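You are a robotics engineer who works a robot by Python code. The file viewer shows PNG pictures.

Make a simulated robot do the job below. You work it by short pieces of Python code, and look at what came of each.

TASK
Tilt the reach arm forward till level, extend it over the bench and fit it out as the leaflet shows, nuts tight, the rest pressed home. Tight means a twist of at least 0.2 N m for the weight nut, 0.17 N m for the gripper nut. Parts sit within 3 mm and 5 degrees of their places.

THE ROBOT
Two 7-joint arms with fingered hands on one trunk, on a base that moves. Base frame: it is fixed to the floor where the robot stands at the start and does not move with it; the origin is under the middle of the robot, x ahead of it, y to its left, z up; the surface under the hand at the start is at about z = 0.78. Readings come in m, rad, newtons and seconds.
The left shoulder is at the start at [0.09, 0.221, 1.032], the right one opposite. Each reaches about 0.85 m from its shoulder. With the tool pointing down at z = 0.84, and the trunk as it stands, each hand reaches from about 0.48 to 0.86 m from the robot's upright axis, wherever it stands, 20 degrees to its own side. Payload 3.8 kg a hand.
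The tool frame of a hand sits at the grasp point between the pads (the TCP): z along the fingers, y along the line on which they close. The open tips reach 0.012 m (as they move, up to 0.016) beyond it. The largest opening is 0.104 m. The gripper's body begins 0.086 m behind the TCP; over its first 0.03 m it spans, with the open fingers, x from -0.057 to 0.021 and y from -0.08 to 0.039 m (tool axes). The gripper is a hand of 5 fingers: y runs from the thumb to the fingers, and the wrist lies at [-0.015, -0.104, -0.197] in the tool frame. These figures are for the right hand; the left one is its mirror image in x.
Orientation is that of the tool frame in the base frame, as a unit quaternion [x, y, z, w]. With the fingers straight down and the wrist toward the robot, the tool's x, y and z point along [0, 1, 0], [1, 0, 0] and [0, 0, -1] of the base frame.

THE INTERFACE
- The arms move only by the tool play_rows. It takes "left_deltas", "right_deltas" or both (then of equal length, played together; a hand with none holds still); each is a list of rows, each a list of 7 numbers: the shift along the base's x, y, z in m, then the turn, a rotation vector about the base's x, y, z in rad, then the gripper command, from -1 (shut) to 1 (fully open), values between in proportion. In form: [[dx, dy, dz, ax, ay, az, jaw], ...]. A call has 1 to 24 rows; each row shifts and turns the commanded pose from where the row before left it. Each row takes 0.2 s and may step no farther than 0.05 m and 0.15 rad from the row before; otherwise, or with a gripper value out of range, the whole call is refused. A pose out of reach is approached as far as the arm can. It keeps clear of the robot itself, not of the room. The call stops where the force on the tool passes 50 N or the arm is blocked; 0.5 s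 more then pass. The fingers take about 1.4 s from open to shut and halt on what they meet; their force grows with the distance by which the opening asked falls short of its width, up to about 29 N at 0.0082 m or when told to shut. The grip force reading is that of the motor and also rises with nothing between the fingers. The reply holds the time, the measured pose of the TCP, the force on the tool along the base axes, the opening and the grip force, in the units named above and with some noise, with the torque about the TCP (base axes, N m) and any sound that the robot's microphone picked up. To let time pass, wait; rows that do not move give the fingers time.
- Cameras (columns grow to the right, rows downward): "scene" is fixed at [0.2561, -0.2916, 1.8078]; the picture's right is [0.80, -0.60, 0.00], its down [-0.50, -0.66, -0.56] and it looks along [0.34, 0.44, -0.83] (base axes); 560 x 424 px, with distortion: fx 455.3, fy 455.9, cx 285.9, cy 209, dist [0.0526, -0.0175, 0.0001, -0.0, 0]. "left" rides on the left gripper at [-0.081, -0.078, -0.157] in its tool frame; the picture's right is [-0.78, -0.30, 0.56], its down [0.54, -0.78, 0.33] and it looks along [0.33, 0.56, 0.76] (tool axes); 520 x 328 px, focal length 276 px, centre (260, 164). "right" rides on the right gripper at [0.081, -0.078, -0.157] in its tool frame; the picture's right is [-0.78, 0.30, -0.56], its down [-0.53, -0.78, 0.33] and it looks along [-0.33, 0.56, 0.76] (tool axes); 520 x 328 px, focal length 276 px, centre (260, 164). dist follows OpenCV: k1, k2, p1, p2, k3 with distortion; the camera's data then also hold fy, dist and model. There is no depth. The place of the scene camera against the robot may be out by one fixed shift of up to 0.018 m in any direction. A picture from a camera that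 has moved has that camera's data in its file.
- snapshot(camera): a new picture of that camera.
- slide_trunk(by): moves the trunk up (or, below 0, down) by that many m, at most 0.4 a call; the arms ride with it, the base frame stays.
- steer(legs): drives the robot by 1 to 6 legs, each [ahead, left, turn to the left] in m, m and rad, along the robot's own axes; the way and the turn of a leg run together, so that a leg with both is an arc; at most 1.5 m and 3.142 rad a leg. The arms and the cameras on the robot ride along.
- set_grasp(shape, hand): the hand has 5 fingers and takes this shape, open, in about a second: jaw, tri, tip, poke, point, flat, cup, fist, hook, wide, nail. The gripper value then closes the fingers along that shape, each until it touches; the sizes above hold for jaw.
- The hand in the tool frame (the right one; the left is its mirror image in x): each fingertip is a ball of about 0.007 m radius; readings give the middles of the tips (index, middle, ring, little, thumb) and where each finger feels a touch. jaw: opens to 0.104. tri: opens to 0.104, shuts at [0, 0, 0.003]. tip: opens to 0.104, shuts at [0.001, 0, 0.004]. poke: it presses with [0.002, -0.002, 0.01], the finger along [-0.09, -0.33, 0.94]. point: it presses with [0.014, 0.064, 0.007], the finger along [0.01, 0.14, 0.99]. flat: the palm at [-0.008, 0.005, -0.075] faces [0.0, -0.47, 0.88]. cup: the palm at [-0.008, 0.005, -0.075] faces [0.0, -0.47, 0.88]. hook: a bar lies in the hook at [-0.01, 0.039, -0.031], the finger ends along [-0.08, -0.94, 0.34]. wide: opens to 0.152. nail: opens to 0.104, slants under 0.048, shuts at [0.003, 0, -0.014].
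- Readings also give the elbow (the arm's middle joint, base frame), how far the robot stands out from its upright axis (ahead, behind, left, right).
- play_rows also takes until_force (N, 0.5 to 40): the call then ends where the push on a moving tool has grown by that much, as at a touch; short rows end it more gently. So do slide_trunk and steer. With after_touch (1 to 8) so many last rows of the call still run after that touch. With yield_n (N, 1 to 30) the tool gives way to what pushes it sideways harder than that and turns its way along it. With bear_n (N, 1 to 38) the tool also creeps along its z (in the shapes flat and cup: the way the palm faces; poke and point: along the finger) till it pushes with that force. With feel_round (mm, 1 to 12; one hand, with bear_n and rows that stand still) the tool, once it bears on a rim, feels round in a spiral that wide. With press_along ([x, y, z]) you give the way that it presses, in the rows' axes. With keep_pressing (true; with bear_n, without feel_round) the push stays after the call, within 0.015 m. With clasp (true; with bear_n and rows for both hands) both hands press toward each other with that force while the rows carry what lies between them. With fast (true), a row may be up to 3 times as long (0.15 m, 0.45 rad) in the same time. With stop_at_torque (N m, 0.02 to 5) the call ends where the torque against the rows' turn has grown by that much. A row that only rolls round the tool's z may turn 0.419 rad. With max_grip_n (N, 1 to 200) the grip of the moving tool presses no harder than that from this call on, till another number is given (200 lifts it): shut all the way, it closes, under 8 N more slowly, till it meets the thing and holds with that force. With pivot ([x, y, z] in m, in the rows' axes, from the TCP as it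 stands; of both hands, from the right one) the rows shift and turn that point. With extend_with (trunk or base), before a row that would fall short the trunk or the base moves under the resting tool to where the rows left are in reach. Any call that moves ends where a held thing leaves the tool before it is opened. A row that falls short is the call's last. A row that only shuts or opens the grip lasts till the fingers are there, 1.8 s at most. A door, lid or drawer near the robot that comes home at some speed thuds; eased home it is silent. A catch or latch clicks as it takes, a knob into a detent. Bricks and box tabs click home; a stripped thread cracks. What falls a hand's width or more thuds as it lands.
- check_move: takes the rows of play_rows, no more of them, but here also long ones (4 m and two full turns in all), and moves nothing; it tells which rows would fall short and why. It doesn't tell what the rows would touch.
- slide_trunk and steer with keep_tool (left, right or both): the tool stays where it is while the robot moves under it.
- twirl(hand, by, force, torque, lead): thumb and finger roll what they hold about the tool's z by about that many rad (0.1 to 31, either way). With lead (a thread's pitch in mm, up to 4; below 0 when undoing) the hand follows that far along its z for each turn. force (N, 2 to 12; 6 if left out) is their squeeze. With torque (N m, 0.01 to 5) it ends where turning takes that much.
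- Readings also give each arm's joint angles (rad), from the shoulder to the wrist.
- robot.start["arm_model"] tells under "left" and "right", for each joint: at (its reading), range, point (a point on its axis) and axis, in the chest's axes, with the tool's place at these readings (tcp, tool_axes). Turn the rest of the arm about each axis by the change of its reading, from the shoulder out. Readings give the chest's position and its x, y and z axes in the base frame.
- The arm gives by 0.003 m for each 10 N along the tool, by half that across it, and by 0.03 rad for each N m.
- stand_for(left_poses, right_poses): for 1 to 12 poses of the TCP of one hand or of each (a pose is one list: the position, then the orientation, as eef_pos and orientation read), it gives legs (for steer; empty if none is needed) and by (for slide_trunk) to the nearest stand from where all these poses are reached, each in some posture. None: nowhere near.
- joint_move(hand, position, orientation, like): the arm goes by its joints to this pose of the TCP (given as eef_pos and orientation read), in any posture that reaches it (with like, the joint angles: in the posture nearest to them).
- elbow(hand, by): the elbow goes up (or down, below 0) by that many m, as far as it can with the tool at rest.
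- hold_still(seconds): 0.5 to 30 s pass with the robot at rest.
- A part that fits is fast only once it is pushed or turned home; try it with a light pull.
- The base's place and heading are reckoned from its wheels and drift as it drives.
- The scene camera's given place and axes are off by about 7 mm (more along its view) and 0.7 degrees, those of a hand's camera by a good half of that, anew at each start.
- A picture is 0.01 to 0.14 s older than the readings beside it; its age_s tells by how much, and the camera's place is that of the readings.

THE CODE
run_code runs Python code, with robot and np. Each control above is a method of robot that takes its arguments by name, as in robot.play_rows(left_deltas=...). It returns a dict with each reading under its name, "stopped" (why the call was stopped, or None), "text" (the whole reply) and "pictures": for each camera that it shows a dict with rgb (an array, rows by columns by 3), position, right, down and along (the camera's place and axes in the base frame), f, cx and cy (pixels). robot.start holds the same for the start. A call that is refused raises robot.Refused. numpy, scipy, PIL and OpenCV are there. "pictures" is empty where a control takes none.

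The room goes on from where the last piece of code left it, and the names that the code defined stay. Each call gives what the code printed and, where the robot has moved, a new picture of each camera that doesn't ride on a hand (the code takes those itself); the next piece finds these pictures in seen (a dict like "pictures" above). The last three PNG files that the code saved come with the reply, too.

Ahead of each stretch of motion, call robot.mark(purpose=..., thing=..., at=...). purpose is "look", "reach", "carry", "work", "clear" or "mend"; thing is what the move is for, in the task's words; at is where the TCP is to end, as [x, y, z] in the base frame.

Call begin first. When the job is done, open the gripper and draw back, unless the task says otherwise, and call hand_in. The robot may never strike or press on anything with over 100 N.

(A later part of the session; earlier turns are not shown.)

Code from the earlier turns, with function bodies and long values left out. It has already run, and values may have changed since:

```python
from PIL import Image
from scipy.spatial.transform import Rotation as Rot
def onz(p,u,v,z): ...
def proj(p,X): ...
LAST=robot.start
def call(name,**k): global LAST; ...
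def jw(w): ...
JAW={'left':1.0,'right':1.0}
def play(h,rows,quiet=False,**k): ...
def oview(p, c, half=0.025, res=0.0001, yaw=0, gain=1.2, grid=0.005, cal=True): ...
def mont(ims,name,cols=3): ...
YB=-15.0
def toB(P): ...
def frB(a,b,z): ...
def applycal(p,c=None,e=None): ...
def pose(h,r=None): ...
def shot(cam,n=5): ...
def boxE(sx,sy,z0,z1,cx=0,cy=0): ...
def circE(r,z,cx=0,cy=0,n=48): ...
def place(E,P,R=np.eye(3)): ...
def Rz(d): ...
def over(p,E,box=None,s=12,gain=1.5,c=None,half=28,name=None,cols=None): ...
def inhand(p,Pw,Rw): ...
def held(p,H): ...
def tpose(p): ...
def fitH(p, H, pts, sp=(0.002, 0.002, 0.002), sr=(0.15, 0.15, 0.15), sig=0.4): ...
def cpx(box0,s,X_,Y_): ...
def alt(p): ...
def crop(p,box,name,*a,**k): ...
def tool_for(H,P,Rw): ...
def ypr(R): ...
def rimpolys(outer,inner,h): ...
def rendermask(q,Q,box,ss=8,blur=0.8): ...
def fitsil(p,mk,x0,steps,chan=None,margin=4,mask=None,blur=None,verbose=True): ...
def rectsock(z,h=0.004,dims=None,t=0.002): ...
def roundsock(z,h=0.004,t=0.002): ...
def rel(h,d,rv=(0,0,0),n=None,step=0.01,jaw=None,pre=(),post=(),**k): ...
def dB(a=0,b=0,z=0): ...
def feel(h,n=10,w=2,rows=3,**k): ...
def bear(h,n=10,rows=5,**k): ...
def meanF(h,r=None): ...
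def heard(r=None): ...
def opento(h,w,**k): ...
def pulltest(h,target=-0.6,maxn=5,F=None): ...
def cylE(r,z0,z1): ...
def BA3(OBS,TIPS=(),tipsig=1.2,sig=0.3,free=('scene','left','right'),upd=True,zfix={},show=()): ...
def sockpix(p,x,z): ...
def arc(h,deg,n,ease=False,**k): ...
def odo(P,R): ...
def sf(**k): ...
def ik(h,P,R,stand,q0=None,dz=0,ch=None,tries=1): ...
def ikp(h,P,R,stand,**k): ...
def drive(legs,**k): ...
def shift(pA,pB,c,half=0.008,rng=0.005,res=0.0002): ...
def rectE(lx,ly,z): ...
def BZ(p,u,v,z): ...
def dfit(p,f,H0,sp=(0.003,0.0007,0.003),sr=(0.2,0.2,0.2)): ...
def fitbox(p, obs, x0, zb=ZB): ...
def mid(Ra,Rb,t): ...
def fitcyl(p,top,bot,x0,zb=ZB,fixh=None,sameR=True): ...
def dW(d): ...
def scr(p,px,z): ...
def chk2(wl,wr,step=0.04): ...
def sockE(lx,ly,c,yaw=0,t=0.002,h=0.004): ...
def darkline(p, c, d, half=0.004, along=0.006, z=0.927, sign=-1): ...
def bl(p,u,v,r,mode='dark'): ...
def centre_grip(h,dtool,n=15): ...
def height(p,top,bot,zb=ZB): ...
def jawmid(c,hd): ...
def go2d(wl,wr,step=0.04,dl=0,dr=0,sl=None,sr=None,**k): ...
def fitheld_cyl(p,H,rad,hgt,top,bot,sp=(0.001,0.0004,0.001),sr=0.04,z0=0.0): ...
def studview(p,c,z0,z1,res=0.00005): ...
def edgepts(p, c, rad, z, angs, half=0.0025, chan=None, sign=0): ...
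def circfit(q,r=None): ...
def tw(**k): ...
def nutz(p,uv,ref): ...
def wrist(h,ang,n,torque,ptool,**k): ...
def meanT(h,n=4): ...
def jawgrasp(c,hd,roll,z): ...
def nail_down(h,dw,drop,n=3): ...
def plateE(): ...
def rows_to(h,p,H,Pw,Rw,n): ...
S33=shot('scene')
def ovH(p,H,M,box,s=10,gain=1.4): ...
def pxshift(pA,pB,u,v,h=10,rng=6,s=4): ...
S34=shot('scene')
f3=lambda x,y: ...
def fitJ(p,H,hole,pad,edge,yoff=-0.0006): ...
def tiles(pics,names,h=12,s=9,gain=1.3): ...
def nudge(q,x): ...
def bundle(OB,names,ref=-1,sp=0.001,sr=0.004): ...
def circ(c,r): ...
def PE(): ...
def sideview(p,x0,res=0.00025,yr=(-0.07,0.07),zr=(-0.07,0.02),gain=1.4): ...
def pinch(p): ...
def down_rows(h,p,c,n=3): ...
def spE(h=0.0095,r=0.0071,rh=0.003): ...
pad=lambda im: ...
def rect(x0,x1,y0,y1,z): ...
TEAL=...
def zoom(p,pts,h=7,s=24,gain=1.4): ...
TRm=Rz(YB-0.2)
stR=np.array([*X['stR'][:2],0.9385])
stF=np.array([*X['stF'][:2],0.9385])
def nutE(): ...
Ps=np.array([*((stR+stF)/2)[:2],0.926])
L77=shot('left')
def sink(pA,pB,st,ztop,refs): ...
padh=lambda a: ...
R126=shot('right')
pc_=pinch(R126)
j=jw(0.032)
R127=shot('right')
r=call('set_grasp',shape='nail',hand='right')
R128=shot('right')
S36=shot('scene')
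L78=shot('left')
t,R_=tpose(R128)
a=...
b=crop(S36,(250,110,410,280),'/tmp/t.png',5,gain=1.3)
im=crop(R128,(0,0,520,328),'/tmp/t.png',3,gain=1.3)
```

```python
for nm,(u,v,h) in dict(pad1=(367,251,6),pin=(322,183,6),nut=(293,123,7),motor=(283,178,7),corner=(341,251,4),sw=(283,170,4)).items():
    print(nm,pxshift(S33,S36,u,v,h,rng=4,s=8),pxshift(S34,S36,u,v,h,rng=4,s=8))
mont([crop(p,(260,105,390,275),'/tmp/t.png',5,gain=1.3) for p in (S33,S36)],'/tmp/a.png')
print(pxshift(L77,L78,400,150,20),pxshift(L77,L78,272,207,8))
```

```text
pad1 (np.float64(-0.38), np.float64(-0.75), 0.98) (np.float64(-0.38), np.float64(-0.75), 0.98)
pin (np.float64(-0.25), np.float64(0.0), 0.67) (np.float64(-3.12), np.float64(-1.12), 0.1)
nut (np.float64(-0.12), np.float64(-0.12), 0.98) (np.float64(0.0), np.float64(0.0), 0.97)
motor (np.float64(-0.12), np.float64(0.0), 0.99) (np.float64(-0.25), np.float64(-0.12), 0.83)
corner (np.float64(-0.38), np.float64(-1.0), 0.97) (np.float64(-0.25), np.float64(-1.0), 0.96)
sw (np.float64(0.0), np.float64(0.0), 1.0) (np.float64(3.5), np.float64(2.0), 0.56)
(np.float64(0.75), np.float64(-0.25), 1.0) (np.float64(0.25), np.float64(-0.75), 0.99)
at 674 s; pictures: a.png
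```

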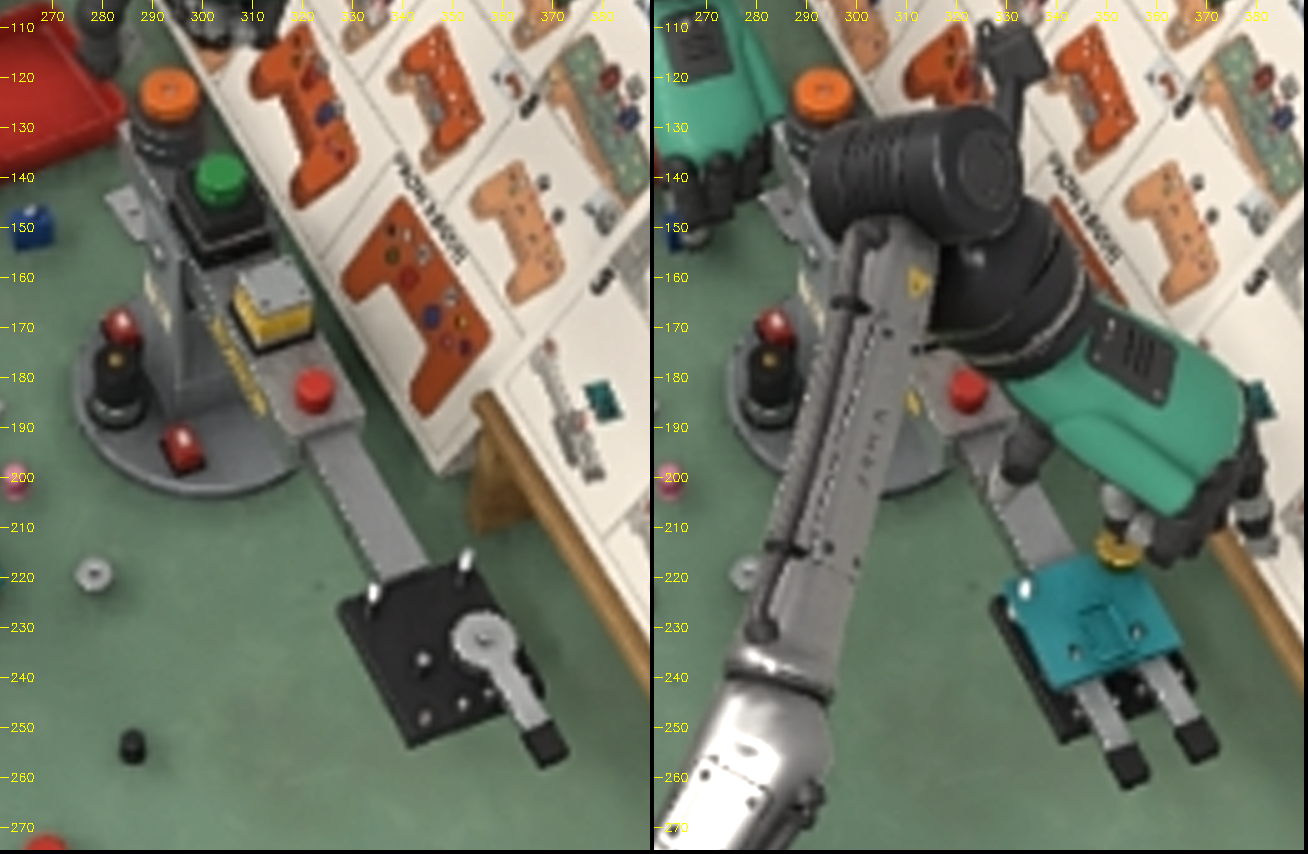

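```python
NP=np.array([0.003,-0.001,-0.0145])
def npinch(p):
    t,R_=tpose(p);return t+R_@NP
cn=onz(applycal(R128),235.3,222.6,0.941);print(toB(cn))
robot.mark(purpose='mend',thing='brass gripper nut',at=[float(v) for v in np.array([*cn[:2],0.9215])])
d=cn-npinch(R128);d[2]=0.946-LAST['right_eef_pos'][2];d=dW(d);j=jw(0.032)
rows=[[float(d[0]/5),float(d[1]/5),float(d[2]*f),0,0,0,j] for f in (0.1,0.15,0.2,0.25,0.3)]+[[0]*6+[j]]
r=play('right',rows)
R129=shot('right')
pc_=npinch(R129);print(toB(pc_),R129['tips'][[0,4]],ypr(tpose(R129)[1]))
b=oview(R129,np.array([*pc_[:2],0.941]),half=0.04,res=0.0001,yaw=YB-36.6,gain=1.4);Image.fromarray(b).save('/tmp/a.png')
```

```text
[ 0.02651897 -0.23669004  0.941     ]
right p [0.719  0.0533 0.947 ] F [0.0, 1.0, -0.3] T [-0.01, 0.03, 0.02] w 0.0407 gf 7.4 q [1.89, 0.49, -1.285, 1.412, 0.885, -1.808, 1.37]
stopped: None | time_s: 675.5 | left_touch: [[-0.0016, 0.0067, 0.0036], -, -, -, [-0.0008, -0.0059, 0.0033]] | right joints allow a turn about the tool's z of: [1.047, -2.269]
[ 0.02567794 -0.23708402  0.96337123] [[ 0.0023  0.0256 -0.0141]
 [ 0.002  -0.0248 -0.0149]] [-36.5  -0.2  -0.4]
at 676 s; pictures: scene, a.png
```

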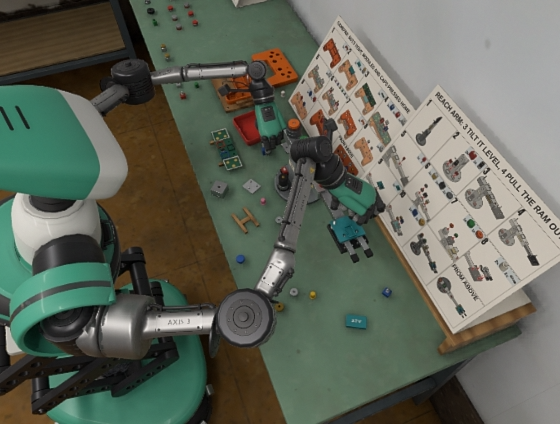

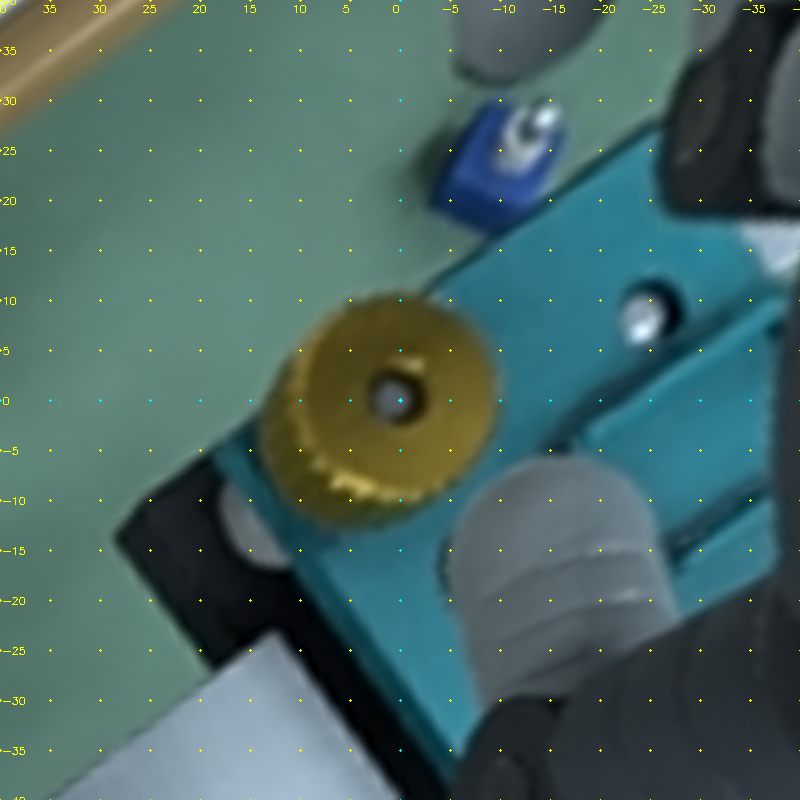

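```python
j=JAW['right']
d=dW(Rz(YB-36.6)@np.array([0.0004,0.0,0]))
r=play('right',[[float(d[0]),float(d[1]),-0.010,0,0,0,j],[0,0,-0.010,0,0,0,j]])
r=play('right',[[0,0,-0.002,0,0,0,j]]*3,until_force=2.5)
R130=shot('right')
pc_=npinch(R130);print(toB(pc_),R130['tips'][[0,4]],ypr(tpose(R130)[1]))
b=oview(R130,np.array([*pc_[:2],0.941]),half=0.04,res=0.0001,yaw=YB-36.6,gain=1.4);Image.fromarray(b).save('/tmp/a.png')
```

```text
right p [0.7196 0.0544 0.9275] F [0.2, -0.7, 0.4] T [-0.01, 0.04, 0.02] w 0.0314 gf 0.0 q [1.854, 0.503, -1.293, 1.436, 0.866, -1.787, 1.393]
stopped: None | time_s: 676.5 | left_touch: [[-0.0007, 0.007, 0.0044], -, -, -, [-0.0011, -0.0064, 0.0032]] | right joints allow a turn about the tool's z of: [1.047, -2.443]
right p [0.7206 0.0532 0.9207] F [0.1, 1.1, 0.2] T [0.0, -0.02, 0.01] w 0.0314 gf 0.1 q [1.841, 0.504, -1.295, 1.44, 0.86, -1.78, 1.396]
stopped: None | time_s: 677.6 | left_touch: [[-0.0012, 0.0067, 0.0036], -, -, -, [-0.0007, -0.0055, 0.0028]] | right joints allow a turn about the tool's z of: [1.047, -2.269]
[ 0.02457608 -0.23674258  0.93686328] [[ 0.0019  0.0232 -0.0141]
 [ 0.0024 -0.0234 -0.0151]] [-36.5  -0.2  -0.4]
at 678 s; pictures: scene, a.png
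```

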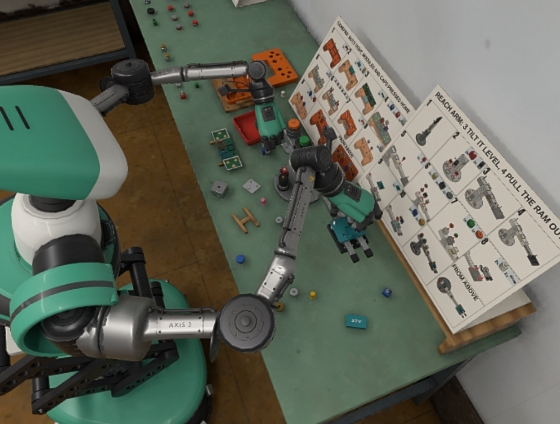

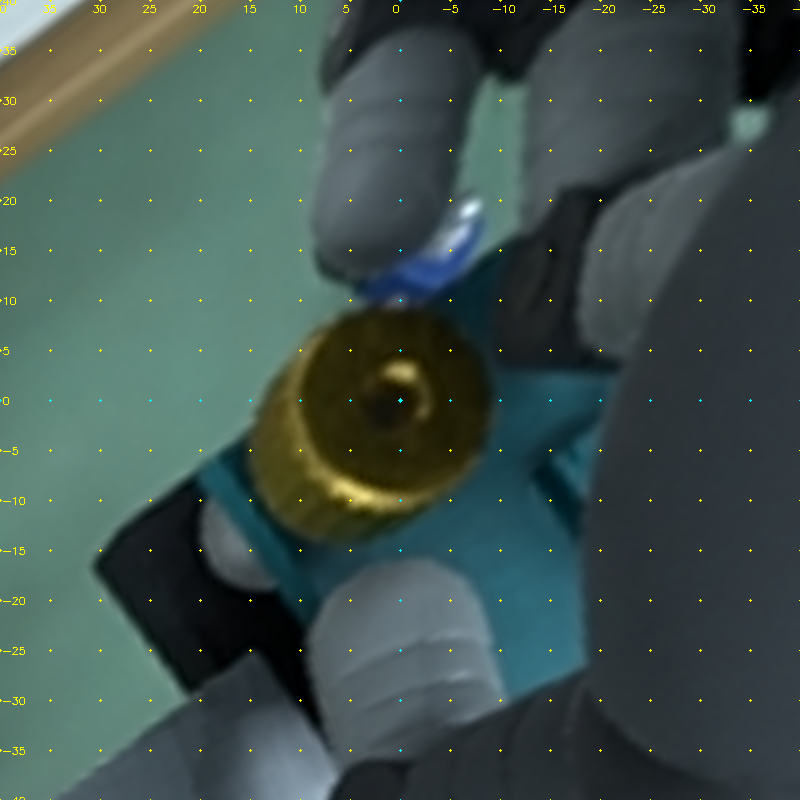

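```python
r=play('right',[[0]*6+[-1]]*4,max_grip_n=28)
print(r['right_fingertips'][0],r['right_fingertips'][4]);T0=meanT('right',2)
print(LAST['right_touch'],LAST['right_mean force'],LAST['right_finger_force'],LAST['right_fingertips'][0],LAST['right_fingertips'][4])
R131=shot('right')
pc_=npinch(R131)
b=oview(R131,np.array([*pc_[:2],0.941]),half=0.04,res=0.0001,yaw=YB-36.6,gain=1.4);Image.fromarray(b).save('/tmp/a.png')
```

```text
right p [0.7191 0.0521 0.9221] F [-5.3, -0.9, 0.0] T [0.01, -0.06, -0.02] w 0.0111 gf 28.3 q [1.841, 0.508, -1.295, 1.445, 0.859, -1.782, 1.4]
stopped: None | time_s: 679.7 | left_mean force: [0.03, 0.14, -0.08] | left_touch: [[-0.001, 0.0057, 0.0038], -, -, -, [-0.0004, -0.0068, 0.0032]] | right_mean force: [-1.68, -0.34, 0.14] | right_touch: [[0.0042, 0.009, -0.0152], -, -, -, [0.0045, -0.0112, -0.0154]] | right joints allow a turn about the tool's z of: [1.047, -2.269]
[0.0024, 0.0115, -0.014] [0.0029, -0.0149, -0.0149]
[-0.03, -0.02] -0.025
[[0.0039, 0.0089, -0.0146], None, None, None, [0.004, -0.0115, -0.015]] [-5.34, -1.55, -0.2] 28.1 [0.0024, 0.0115, -0.014] [0.0029, -0.0149, -0.0149]
at 681 s; pictures: scene, a.png
```

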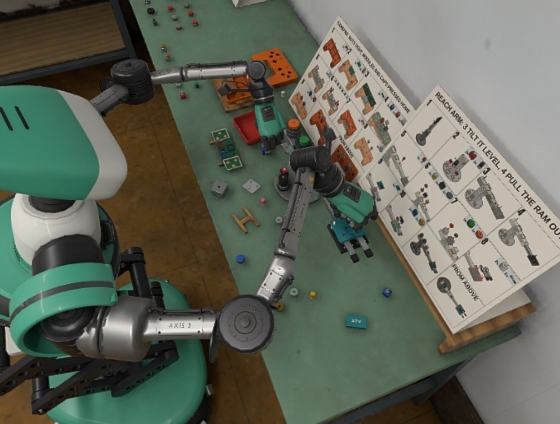

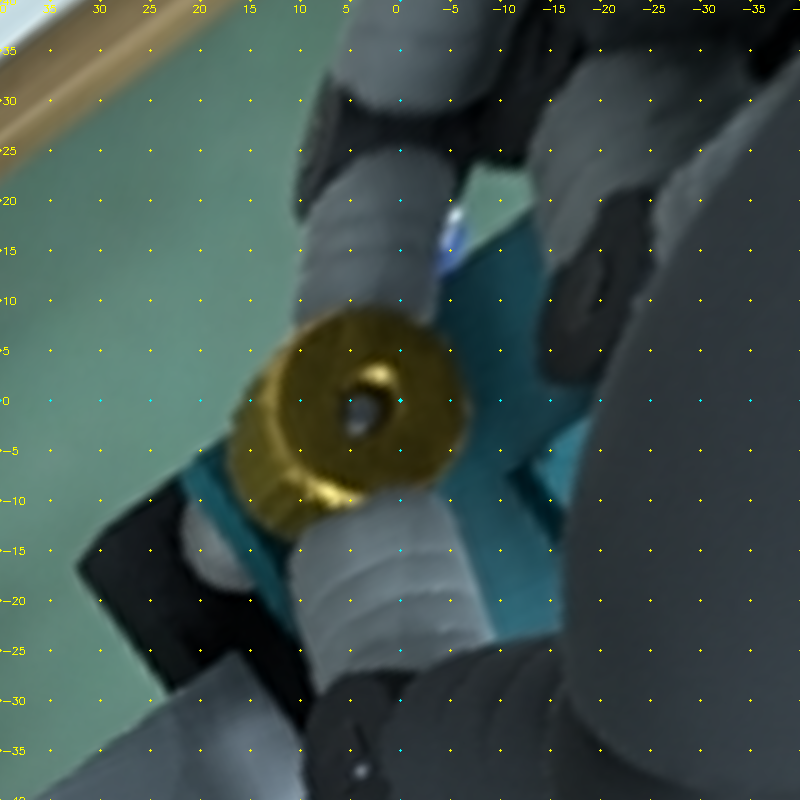

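```python
def state(h='right',n=2):
    rs=[call('hold_still',seconds=0.5) for i in range(n)]
    Rr=Rot.from_quat(LAST[h+'_orientation']).as_matrix()
    F=np.mean([r[h+'_mean force'] for r in rs],0);Tz=[r[h+'_ft_torque'][2] for r in rs]
    tc=[np.round(np.mean([r[h+'_touch'][k] for r in rs if r[h+'_touch'][k] is not None],0)*1000,1).tolist() if any(r[h+'_touch'][k] is not None for r in rs) else None for k in (0,4)]
    print('F tool',np.round(Rr.T@F,1),'Tz',Tz,'touch',tc,'tips',[np.round(np.array(LAST[h+'_fingertips'][k])*1000,1).tolist() for k in(0,4)],'gf',LAST[h+'_finger_force'],'yaw',ypr(pose(h)[1])[0])
def nutpos(p,z=0.941):
    pc_=npinch(p);return oview(p,np.array([*pc_[:2],z]),half=0.025,res=0.0001,yaw=YB+ypr(tpose(p)[1])[0],gain=1.6)
d=dW(Rz(YB-36.5)@np.array([0,0.0007,0]))
r=play('right',[[*map(float,d),0,0,0,-1]]*2)
state(n=1)
R132=shot('right');mont([nutpos(R131),nutpos(R132)],'/tmp/a.png')
```

```text
right p [0.7195 0.0524 0.9223] F [-6.8, -2.2, -1.0] T [0.0, -0.12, 0.0] w 0.011 gf 27.9 q [1.841, 0.504, -1.295, 1.44, 0.859, -1.782, 1.398]
stopped: None | time_s: 681.3 | left_touch: [[-0.0004, 0.0055, 0.0042], -, -, -, [-0.0014, -0.0068, 0.0027]] | right_touch: [[0.0039, 0.0089, -0.0141], -, -, -, [0.0026, -0.0108, -0.015]] | right joints allow a turn about the tool's z of: [1.047, -2.269]
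F tool [-7.4 -3.1  0. ] Tz [-0.03] touch [[4.2, 9.3, -13.9], [2.8, -11.1, -14.3]] tips [[2.4, 11.5, -14.0], [2.9, -14.9, -14.9]] gf 27.8 yaw -36.8
at 682 s; pictures: scene, a.png
```

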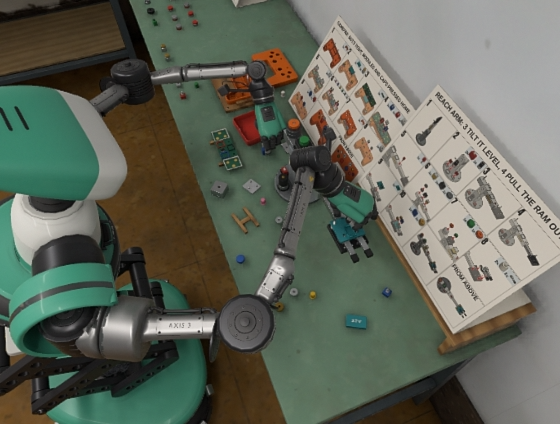

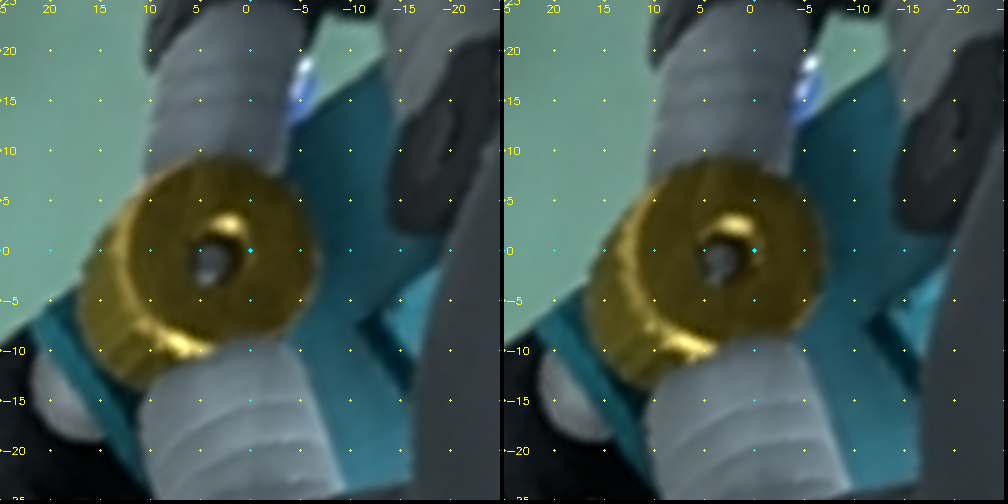

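```python
robot.mark(purpose='work',thing='brass gripper nut',at=[float(v) for v in pose('right')[0]])
r=wrist('right',0.2,5,0.24,(0.0055,-0.0015,-0.015))
state(n=2)
R133=shot('right');mont([nutpos(R132),nutpos(R133)],'/tmp/a.png')
```

```text
right p [0.7189 0.0534 0.9211] F [-4.9, -2.2, 0.7] T [0.02, -0.1, 0.09] w 0.0109 gf 28.3 q [1.862, 0.44, -1.318, 1.361, 0.855, -1.878, 1.555]
stopped: None | time_s: 683.1 | left_touch: [[-0.0008, 0.0061, 0.004], -, -, -, [-0.0006, -0.0068, 0.003]] | right_touch: [[0.0041, 0.0079, -0.0139], -, -, -, [0.0026, -0.0101, -0.015]] | right joints allow a turn about the tool's z of: [0.873, -2.618]
turned 11.0 [0.0024, 0.0115, -0.014] [0.0003, -0.0149, -0.0152] []
F tool [-6.3 -0.8 -0.2] Tz [0.05, 0.08] touch [[4.0, 8.8, -13.5], [2.1, -9.6, -14.9]] tips [[2.4, 11.5, -14.0], [1.1, -13.7, -14.7]] gf 27.8 yaw -48.0
at 684 s; pictures: scene, a.png
```

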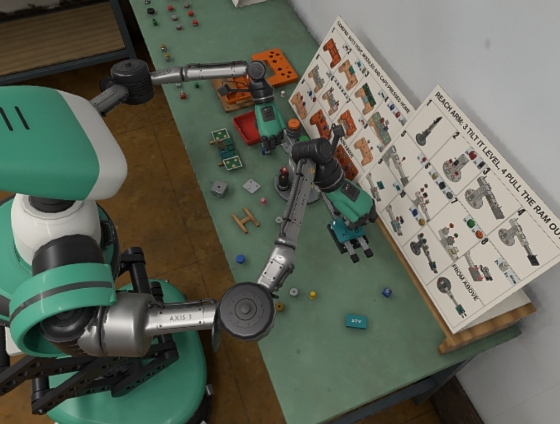

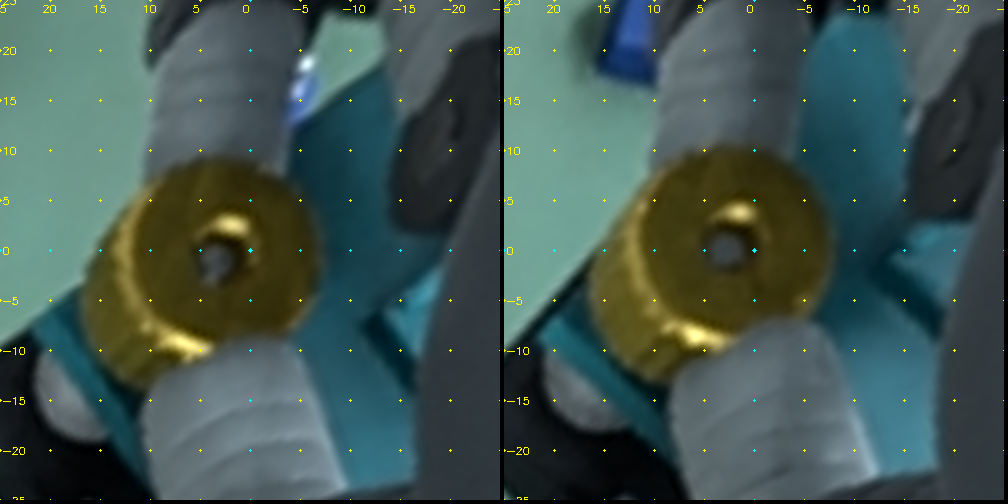

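```python
def back(h,ang,w,ptool):
    j=jw(w);play(h,[[0]*6+[j]]*2)
    Rraw=Rot.from_quat(LAST[h+'_orientation']).as_matrix(); pv=Rraw@np.array(ptool);n=int(np.ceil(abs(ang)/0.14))
    return play(h,[[0,0,0,0,0,ang/n,j]]*n,pivot=[float(x) for x in pv])
r=back('right',np.radians(18),0.027,(0.002,-0.001,-0.015))
R134=shot('right');print(R134['tips'][[0,4]],ypr(tpose(R134)[1]),toB(npinch(R134)))
mont([nutpos(R130),nutpos(R134)],'/tmp/a.png')
```

```text
right p [0.719  0.0537 0.9213] F [0.5, 0.0, 0.5] T [-0.01, -0.01, 0.01] w 0.0273 gf 0.0 q [1.862, 0.438, -1.318, 1.36, 0.855, -1.88, 1.555]
stopped: None | time_s: 686.2 | left_mean force: [-0.02, 0.17, -0.1] | left_touch: [[-0.0006, 0.0059, 0.0048], -, -, -, [-0.0005, -0.0067, 0.0032]] | right_mean force: [-1.68, -0.63, 0.51] | right joints allow a turn about the tool's z of: [0.873, -2.618]
right p [0.7216 0.0542 0.9216] F [0.1, 0.5, -0.6] T [0.01, -0.03, 0.01] w 0.0266 gf 0.0 q [1.84, 0.534, -1.29, 1.468, 0.881, -1.719, 1.3]
stopped: None | time_s: 687.2 | left_touch: [[-0.0016, 0.0064, 0.0045], -, -, -, [-0.001, -0.0072, 0.003]] | right joints allow a turn about the tool's z of: [1.222, -2.269]
[[ 0.0021  0.0211 -0.0142]
 [ 0.0021 -0.0214 -0.015 ]] [-29.9  -0.4  -0.7] [ 0.02615392 -0.2369529   0.93633947]
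at 687 s; pictures: scene, a.png
```

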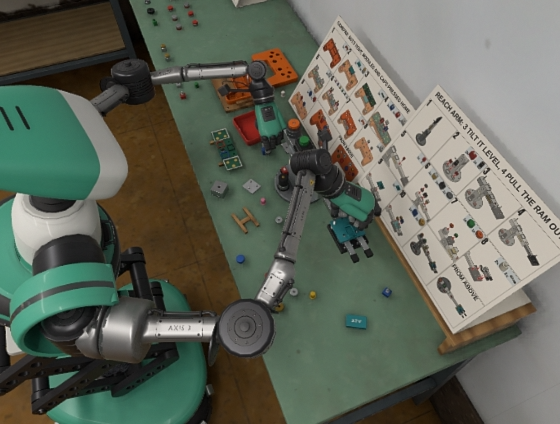

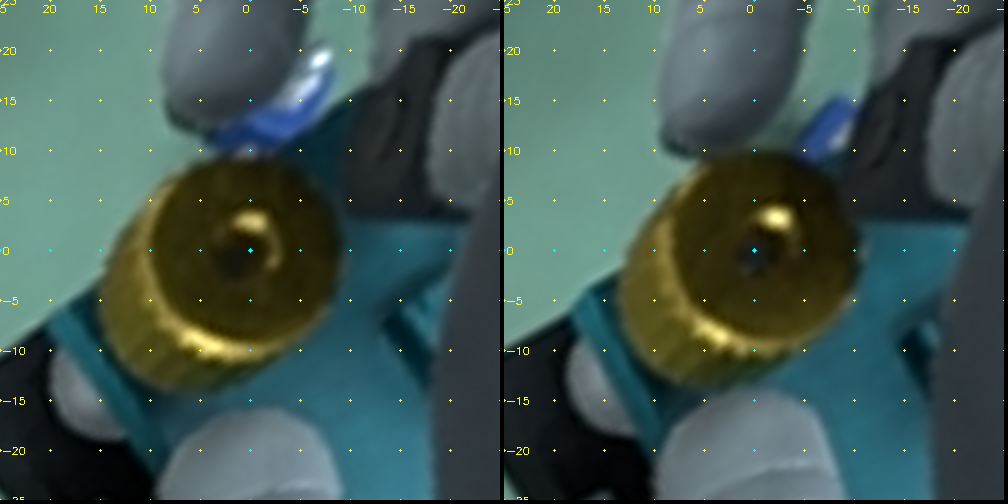

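```python
r=play('right',[[0]*6+[-1]]*4,max_grip_n=28)
state(n=1)
R135=shot('right');mont([nutpos(R134),nutpos(R135)],'/tmp/a.png')
```

```text
right p [0.7214 0.0544 0.9214] F [-0.5, 0.2, 0.2] T [0.0, -0.02, 0.05] w 0.0126 gf 28.1 q [1.84, 0.536, -1.29, 1.47, 0.881, -1.719, 1.302]
stopped: None | time_s: 688.9 | left_mean force: [0.06, -0.2, -0.01] | left_touch: [[-0.0009, 0.0065, 0.0034], -, -, -, [-0.0008, -0.0068, 0.0031]] | right_mean force: [-0.17, -0.38, 0.02] | right_touch: [[0.0034, 0.0091, -0.0146], -, -, -, [0.0027, -0.0113, -0.0151]] | right joints allow a turn about the tool's z of: [1.222, -2.269]
F tool [-0.6 -1.   0.1] Tz [0.04] touch [[2.4, 8.3, -14.3], [3.9, -10.7, -15.3]] tips [[3.6, 13.0, -13.4], [1.8, -14.5, -15.0]] gf 27.6 yaw -30.0
at 689 s; pictures: scene, a.png
```

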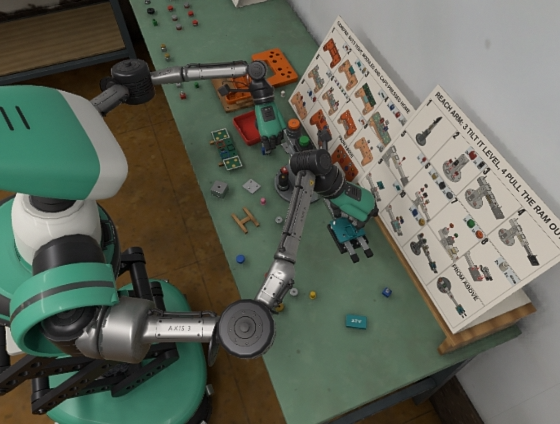

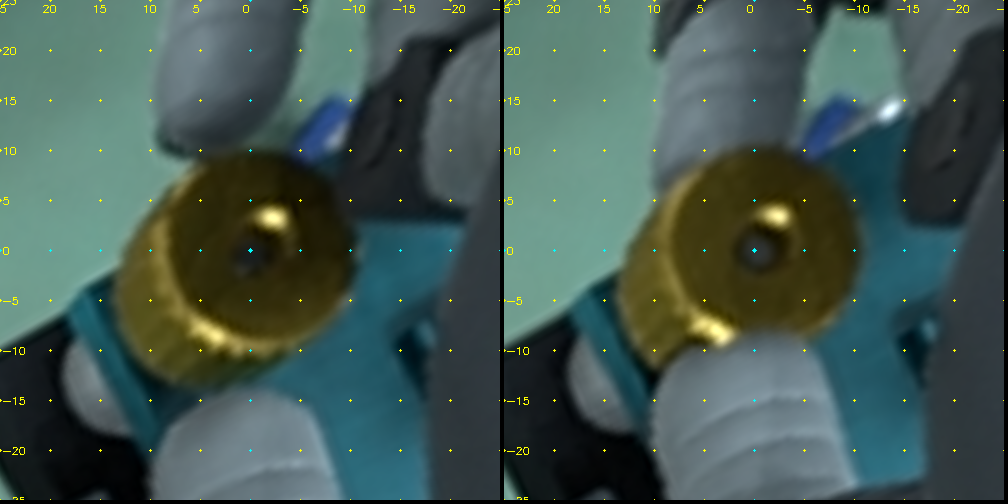

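```python
r=wrist('right',0.3,7,0.17,(0.0023,-0.001,-0.015))
state(n=2)
R136=shot('right');mont([nutpos(R135),nutpos(R136)],'/tmp/a.png')
```

```text
right p [0.7214 0.0558 0.9216] F [0.4, 2.8, 0.3] T [-0.05, 0.02, 0.19] w 0.0121 gf 27.6 q [1.862, 0.438, -1.321, 1.361, 0.85, -1.866, 1.539]
stopped: None | time_s: 692.3 | left_touch: [[-0.0008, 0.0059, 0.0041], -, -, -, [-0.001, -0.0075, 0.0029]] | right_touch: [[0.0033, 0.0083, -0.0134], -, -, -, [0.0017, -0.0108, -0.0148]] | right joints allow a turn about the tool's z of: [0.873, -2.618]
turned 16.5 [0.0043, 0.0128, -0.0141] [0.0009, -0.0153, -0.0142] []
F tool [ 3.5 -1.3 -0.4] Tz [0.21, -0.07] touch [[2.8, 8.0, -14.5], [3.9, -8.0, -16.2]] tips [[4.2, 10.3, -14.8], [10.1, -7.7, -19.4]] gf 27.7 yaw -47.1
at 693 s; pictures: scene, a.png
```

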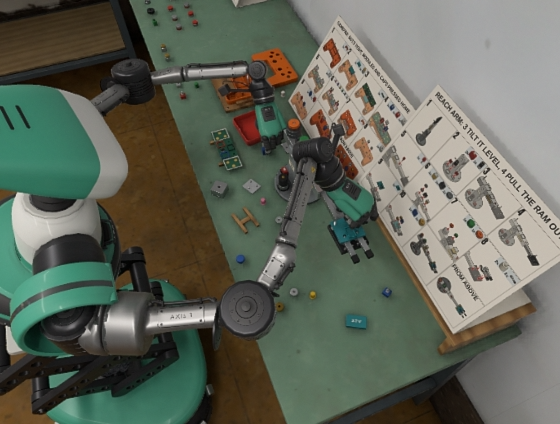

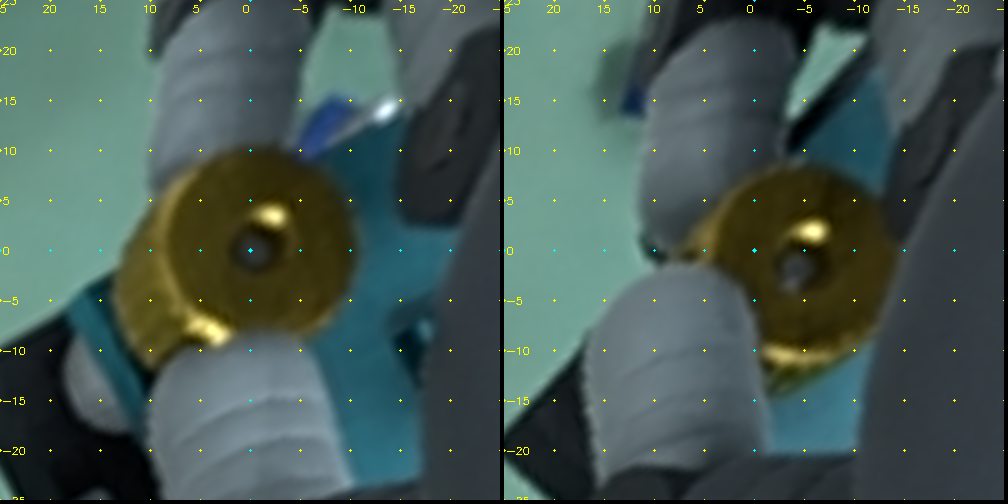

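```python
r=play('right',[[0]*6+[jw(0.028)]]*2)
print(r['right_fingertips'][0],r['right_fingertips'][4],r.get('right_touch'),heard())
R137=shot('right');mont([nutpos(R134),nutpos(R137)],'/tmp/a.png')
```

```text
right p [0.7226 0.0553 0.923 ] F [0.4, -0.3, 0.0] T [0.03, 0.02, -0.03] w 0.029 gf 0.1 q [1.864, 0.422, -1.319, 1.335, 0.848, -1.868, 1.536]
stopped: None | time_s: 695.7 | left_mean force: [0.05, 0.01, 0.63] | left_touch: [[-0.0012, 0.0057, 0.004], -, -, -, [-0.0011, -0.007, 0.0034]] | right_mean force: [5.38, -0.26, -0.22] | right joints allow a turn about the tool's z of: [0.873, -2.443]
[0.0016, 0.0219, -0.0142] [0.0018, -0.0219, -0.0154] None []
at 696 s; pictures: scene, a.png
```

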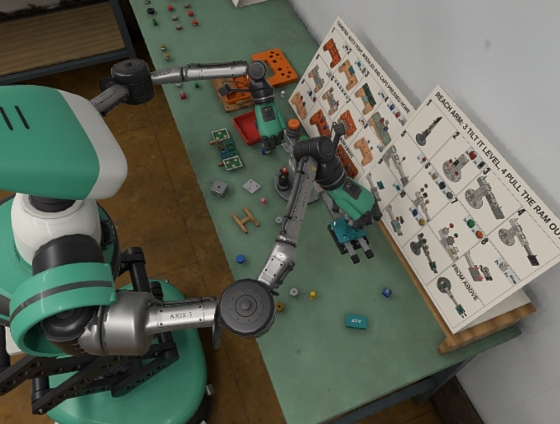

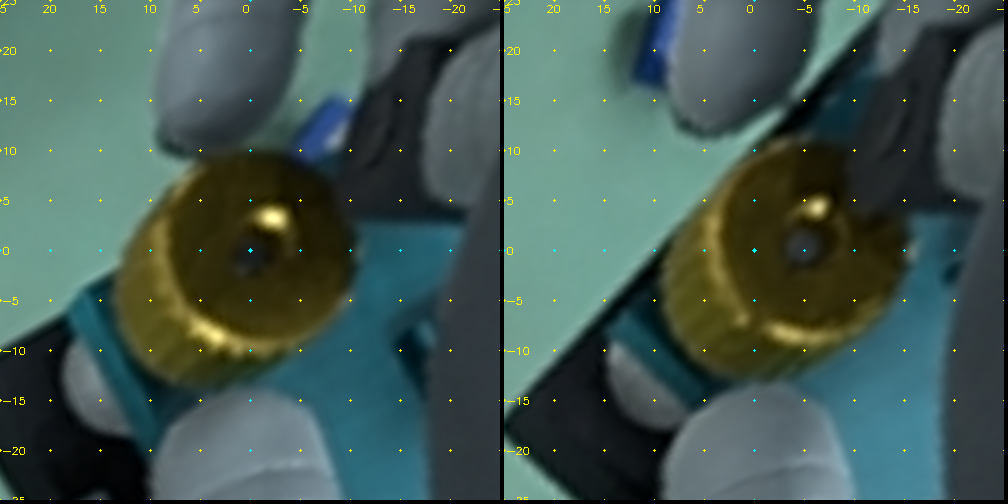

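```python
S37=shot('scene')
for nm,(u,v,h) in dict(pad1=(367,251,6),pad2=(354,256,6),nut=(293,123,7),motor=(283,178,7),corner=(341,251,4)).items():
    print(nm,pxshift(S33,S37,u,v,h,rng=4,s=8),pxshift(S36,S37,u,v,h,rng=4,s=8))
q=applycal(S37);P_=frB(0.018,-0.33,0.922)
for d in ((1,0,0),(0,1,0),(0,0,1)): print(d,np.round(proj(q,P_+dB(*d)*0.001)-proj(q,P_),2))
print(LAST['robot x, y, heading'],toB(onz(applycal(R137),*proj(applycal(R137),npinch(R137)*[1,1,0]+[0,0,0.941]+Rz(YB-47)@np.array([0.001,-0.0057,0])),0.941)))
L79=shot('left');print(pxshift(L77,L79,400,150,20))
```

```text
pad1 (np.float64(0.25), np.float64(0.12), 0.98) (np.float64(0.62), np.float64(0.88), 0.99)
pad2 (np.float64(-4.0), np.float64(1.0), 0.36) (np.float64(0.38), np.float64(0.75), 0.98)
nut (np.float64(0.0), np.float64(0.0), 0.99) (np.float64(0.0), np.float64(0.0), 0.99)
motor (np.float64(0.0), np.float64(0.0), 0.99) (np.float64(0.0), np.float64(0.0), 1.0)
corner (np.float64(0.0), np.float64(0.0), 0.99) (np.float64(0.38), np.float64(1.0), 0.98)
(1, 0, 0) [ 0.41 -0.15]
(0, 1, 0) [-0.22 -0.38]
(0, 0, 1) [ 0.07 -0.22]
[0.1192, 0.3845, -0.273] [ 0.02471501 -0.23818917  0.941     ]
(np.float64(0.25), np.float64(-0.25), 1.0)
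at 696 s; pictures: none, as the robot has not moved
```

```python
psi=ypr(tpose(R137)[1])[0]
d=dW(Rz(YB+psi)@np.array([0.0008,-0.0049,-0.0007]))
r=play('right',[[*map(float,d/2),0,0,0,JAW['right']]]*2)
R138=shot('right');print(toB(npinch(R138)));mont([nutpos(R134),nutpos(R138)],'/tmp/a.png')
```

```text
right p [0.7162 0.0515 0.9224] F [0.5, -0.1, -0.2] T [0.01, 0.02, -0.01] w 0.029 gf 0.0 q [1.857, 0.452, -1.314, 1.379, 0.85, -1.878, 1.546]
stopped: None | time_s: 696.6 | left_touch: [[-0.0005, 0.0059, 0.0043], -, -, -, [-0.0015, -0.0064, 0.0027]] | right joints allow a turn about the tool's z of: [1.047, -2.618]
[ 0.02346073 -0.23923864  0.93562984]
at 697 s; pictures: scene, a.png
```

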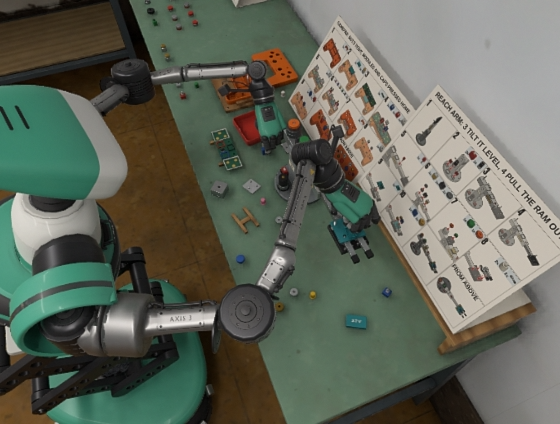

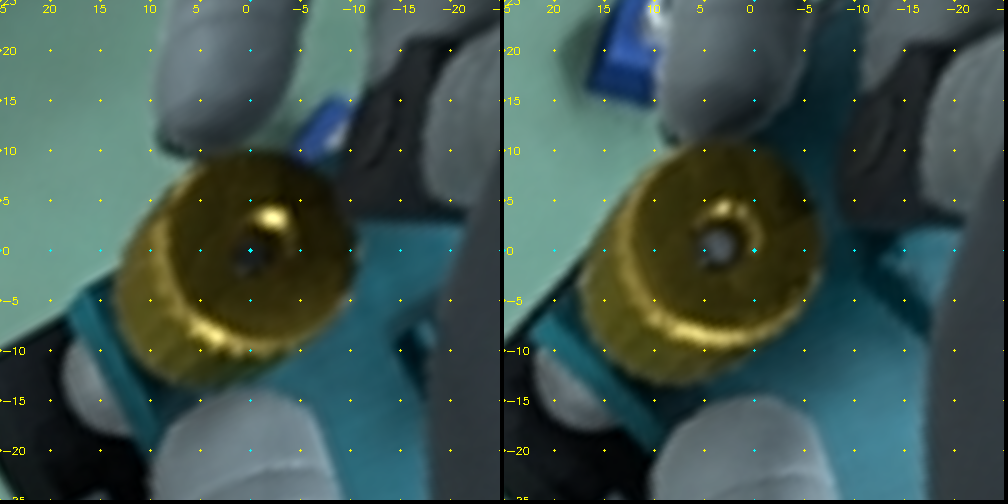

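```python
d=dW(Rz(YB+psi)@np.array([0.0005,0.0033,0.0]))
r=play('right',[[*map(float,d/2),0,0,0,JAW['right']]]*2)
R139=shot('right');print(toB(npinch(R139)));mont([nutpos(R134),nutpos(R139)],'/tmp/a.png')
```

```text
right p [0.718  0.0525 0.9208] F [0.3, 0.6, -0.3] T [0.0, -0.02, -0.01] w 0.029 gf 0.1 q [1.857, 0.442, -1.316, 1.363, 0.848, -1.873, 1.541]
stopped: None | time_s: 697.3 | left_touch: [[-0.0011, 0.0055, 0.0044], -, -, -, [-0.0007, -0.0066, 0.0031]] | right joints allow a turn about the tool's z of: [0.873, -2.618]
[ 0.02368024 -0.23882678  0.93631912]
at 697 s; pictures: scene, a.png
```

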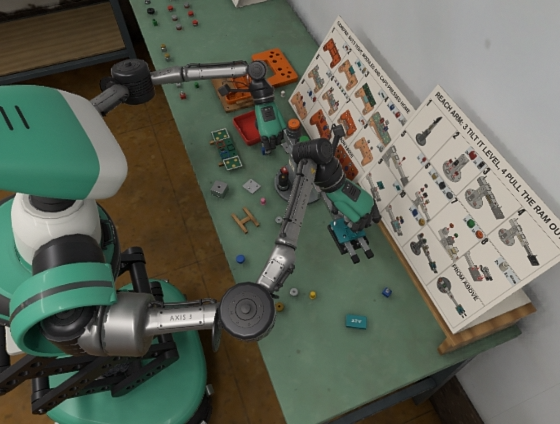

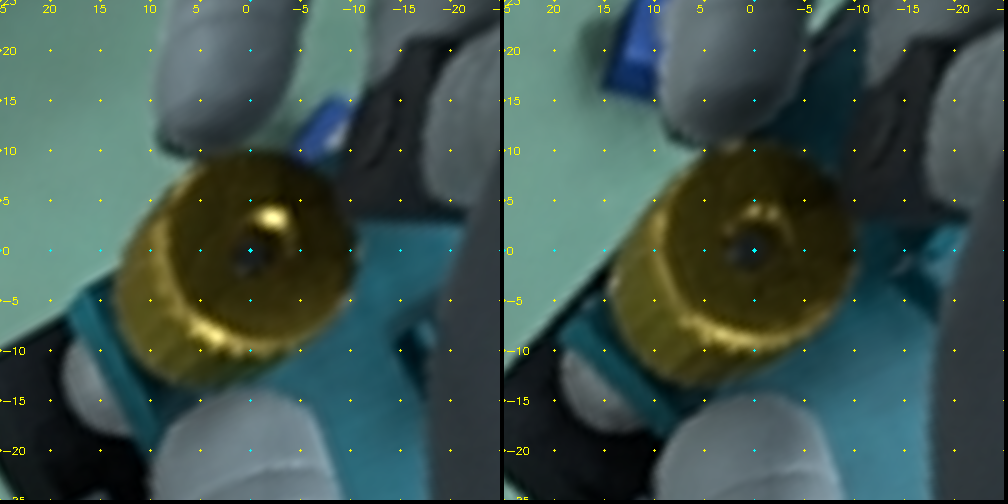

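```python
def Ftool(r,h='right',key='_wrist_force'):
    return Rot.from_quat(r[h+'_orientation']).as_matrix().T@np.array(r[h+key])
r=play('right',[[0]*6+[-1]]*4,max_grip_n=28)
r2=call('hold_still',seconds=0.5);F=Ftool(r2,key='_mean force');T0=(r['right_ft_torque'][2]+r2['right_ft_torque'][2])/2
print('F',np.round(F,1),'T0',T0,r2['right_touch'],r2['right_fingertips'][0],r2['right_fingertips'][4])
if abs(F[0])<3.5:
    r=wrist('right',0.6,12,float(np.clip(0.215-T0,0.17,0.25)),(0.0026,-0.001,-0.015))
    print('F',np.round(Ftool(r),1),'Tz',r['right_ft_torque'][2])
    r=play('right',[[0]*6+[jw(0.028)]]*2)
R140=shot('right');mont([nutpos(R139),nutpos(R140)],'/tmp/a.png')
```

```text
right p [0.7219 0.0534 0.9218] F [3.7, 0.3, 0.1] T [-0.05, 0.06, -0.03] w 0.0115 gf 27.9 q [1.859, 0.436, -1.316, 1.356, 0.846, -1.871, 1.538]
stopped: None | time_s: 699.5 | left_mean force: [-0.02, 0.07, 0.19] | left_touch: [[-0.0015, 0.0064, 0.0046], -, -, -, [-0.0018, -0.0073, 0.0029]] | right_mean force: [1.44, 0.16, 0.46] | right_touch: [[0.0027, 0.0088, -0.0142], -, -, -, [0.0032, -0.0106, -0.0143]] | right joints allow a turn about the tool's z of: [0.873, -2.618]
F [4.  0.8 0.1] T0 -0.009999999999999998 [[0.0033, 0.0092, -0.0144], None, None, None, [0.0032, -0.0098, -0.0154]] [0.004, 0.0118, -0.0133] [0.0038, -0.0152, -0.0149]
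at 700 s; pictures: scene, a.png
```

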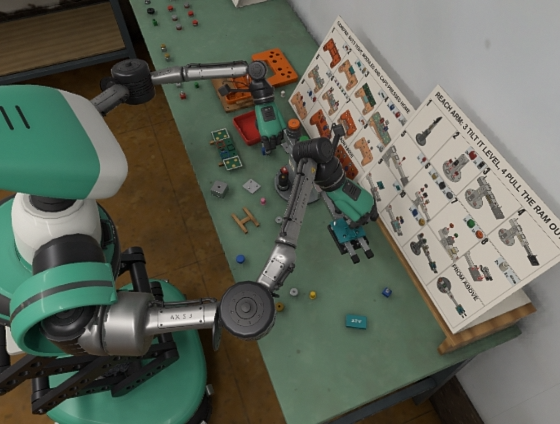

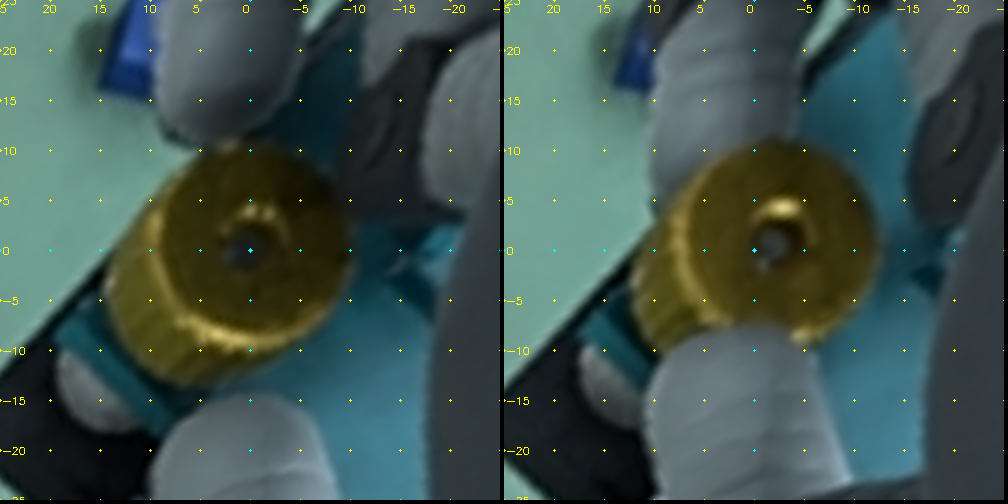

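```python
d=dW(Rz(YB+psi)@np.array([0.0,-0.0036,0.0]))
r=play('right',[[*map(float,d/2),0,0,0,-1]]*2)
print('F',np.round(Ftool(r),1),'Tz',r['right_ft_torque'][2],r['right_touch'],r['right_fingertips'][0],r['right_fingertips'][4])
R141=shot('right');mont([nutpos(R140),nutpos(R141)],'/tmp/a.png')
```

```text
right p [0.7193 0.055  0.9225] F [9.5, 1.7, 0.6] T [-0.04, 0.12, 0.05] w 0.0114 gf 28.2 q [1.859, 0.443, -1.314, 1.368, 0.846, -1.873, 1.539]
stopped: None | time_s: 700.6 | left_touch: [[-0.0011, 0.0067, 0.0035], -, -, -, [-0.0007, -0.0064, 0.0024]] | right_touch: [[0.0025, 0.0086, -0.0137], -, -, -, [0.003, -0.0095, -0.015]] | right joints allow a turn about the tool's z of: [1.047, -2.618]
F [ 9.2  2.9 -0.7] Tz 0.05 [[0.0025, 0.0086, -0.0137], None, None, None, [0.003, -0.0095, -0.015]] [0.0037, 0.0125, -0.0144] [0.0038, -0.0152, -0.0149]
at 701 s; pictures: scene, a.png
```

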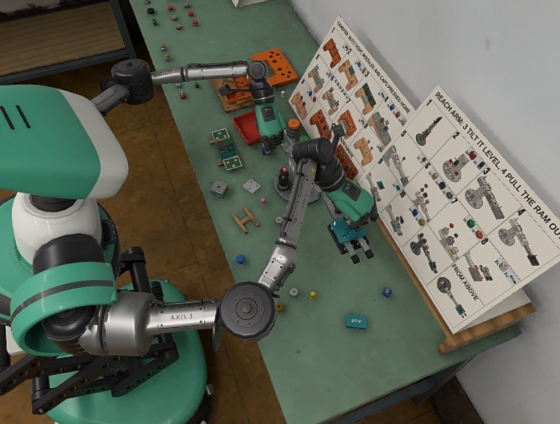

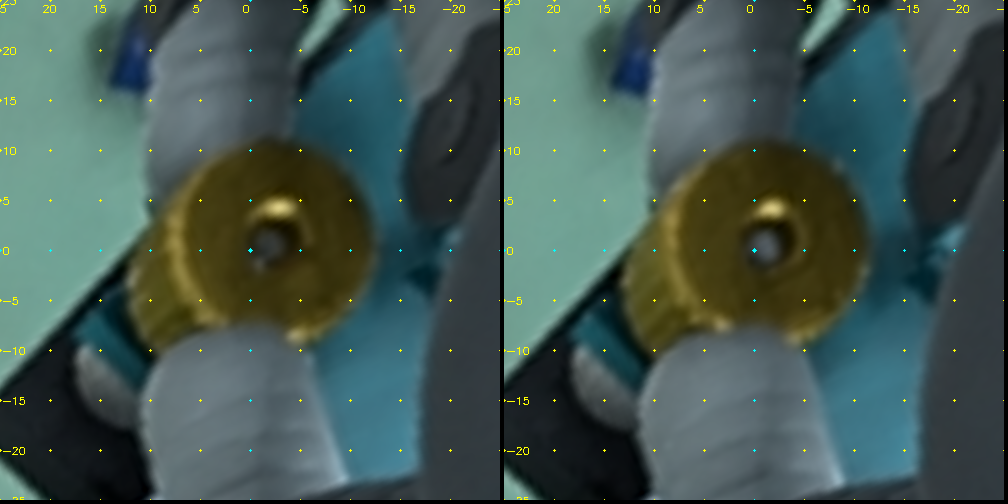

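```python
r=wrist('right',0.6,9,0.20,(0.0015,-0.0005,-0.015))
print('F',np.round(Ftool(r),1),'Tz',r['right_ft_torque'][2])
r=play('right',[[0]*6+[jw(0.029)]]*2)
print(r['right_fingertips'][0],r['right_fingertips'][4],r.get('right_touch'),heard())
R142=shot('right');mont([nutpos(R141),nutpos(R142)],'/tmp/a.png')
```

```text
right p [0.7142 0.0539 0.9214] F [-5.0, 3.4, -0.6] T [-0.05, -0.09, 0.0] w 0.0106 gf 27.9 q [2.039, 0.229, -1.613, 0.997, 1.15, -2.011, 2.025]
stopped: None | time_s: 703.3 | left_touch: [[-0.0011, 0.0068, 0.0044], -, -, -, [-0.0001, -0.0061, 0.0028]] | right_touch: [[0.0038, 0.0086, -0.0142], -, -, -, [0.0031, -0.0097, -0.0145]] | right joints allow a turn about the tool's z of: [0.349, -3.142]
turned 34.3 [0.004, 0.011, -0.0137] [0.0008, -0.0161, -0.0153] []
F [-5.4 -2.8  0.6] Tz 0.0
right p [0.7137 0.0542 0.9219] F [-0.3, -1.0, 2.5] T [-0.03, 0.01, 0.0] w 0.0309 gf 0.0 q [2.039, 0.229, -1.609, 1.002, 1.15, -2.016, 2.03]
stopped: None | time_s: 705.8 | left_mean force: [0.15, 0.01, -0.25] | left_touch: [[-0.0013, 0.0074, 0.0041], -, -, -, [-0.0007, -0.0067, 0.0033]] | right_mean force: [-1.68, -0.19, 0.9] | right_touch: [[0.0059, 0.0189, -0.006], -, -, -, -] | right joints allow a turn about the tool's z of: [0.349, -3.142]
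[0.0018, 0.0231, -0.0142] [0.0018, -0.0231, -0.0153] [[0.0059, 0.0189, -0.006], None, None, None, None] []
at 706 s; pictures: scene, a.png
```

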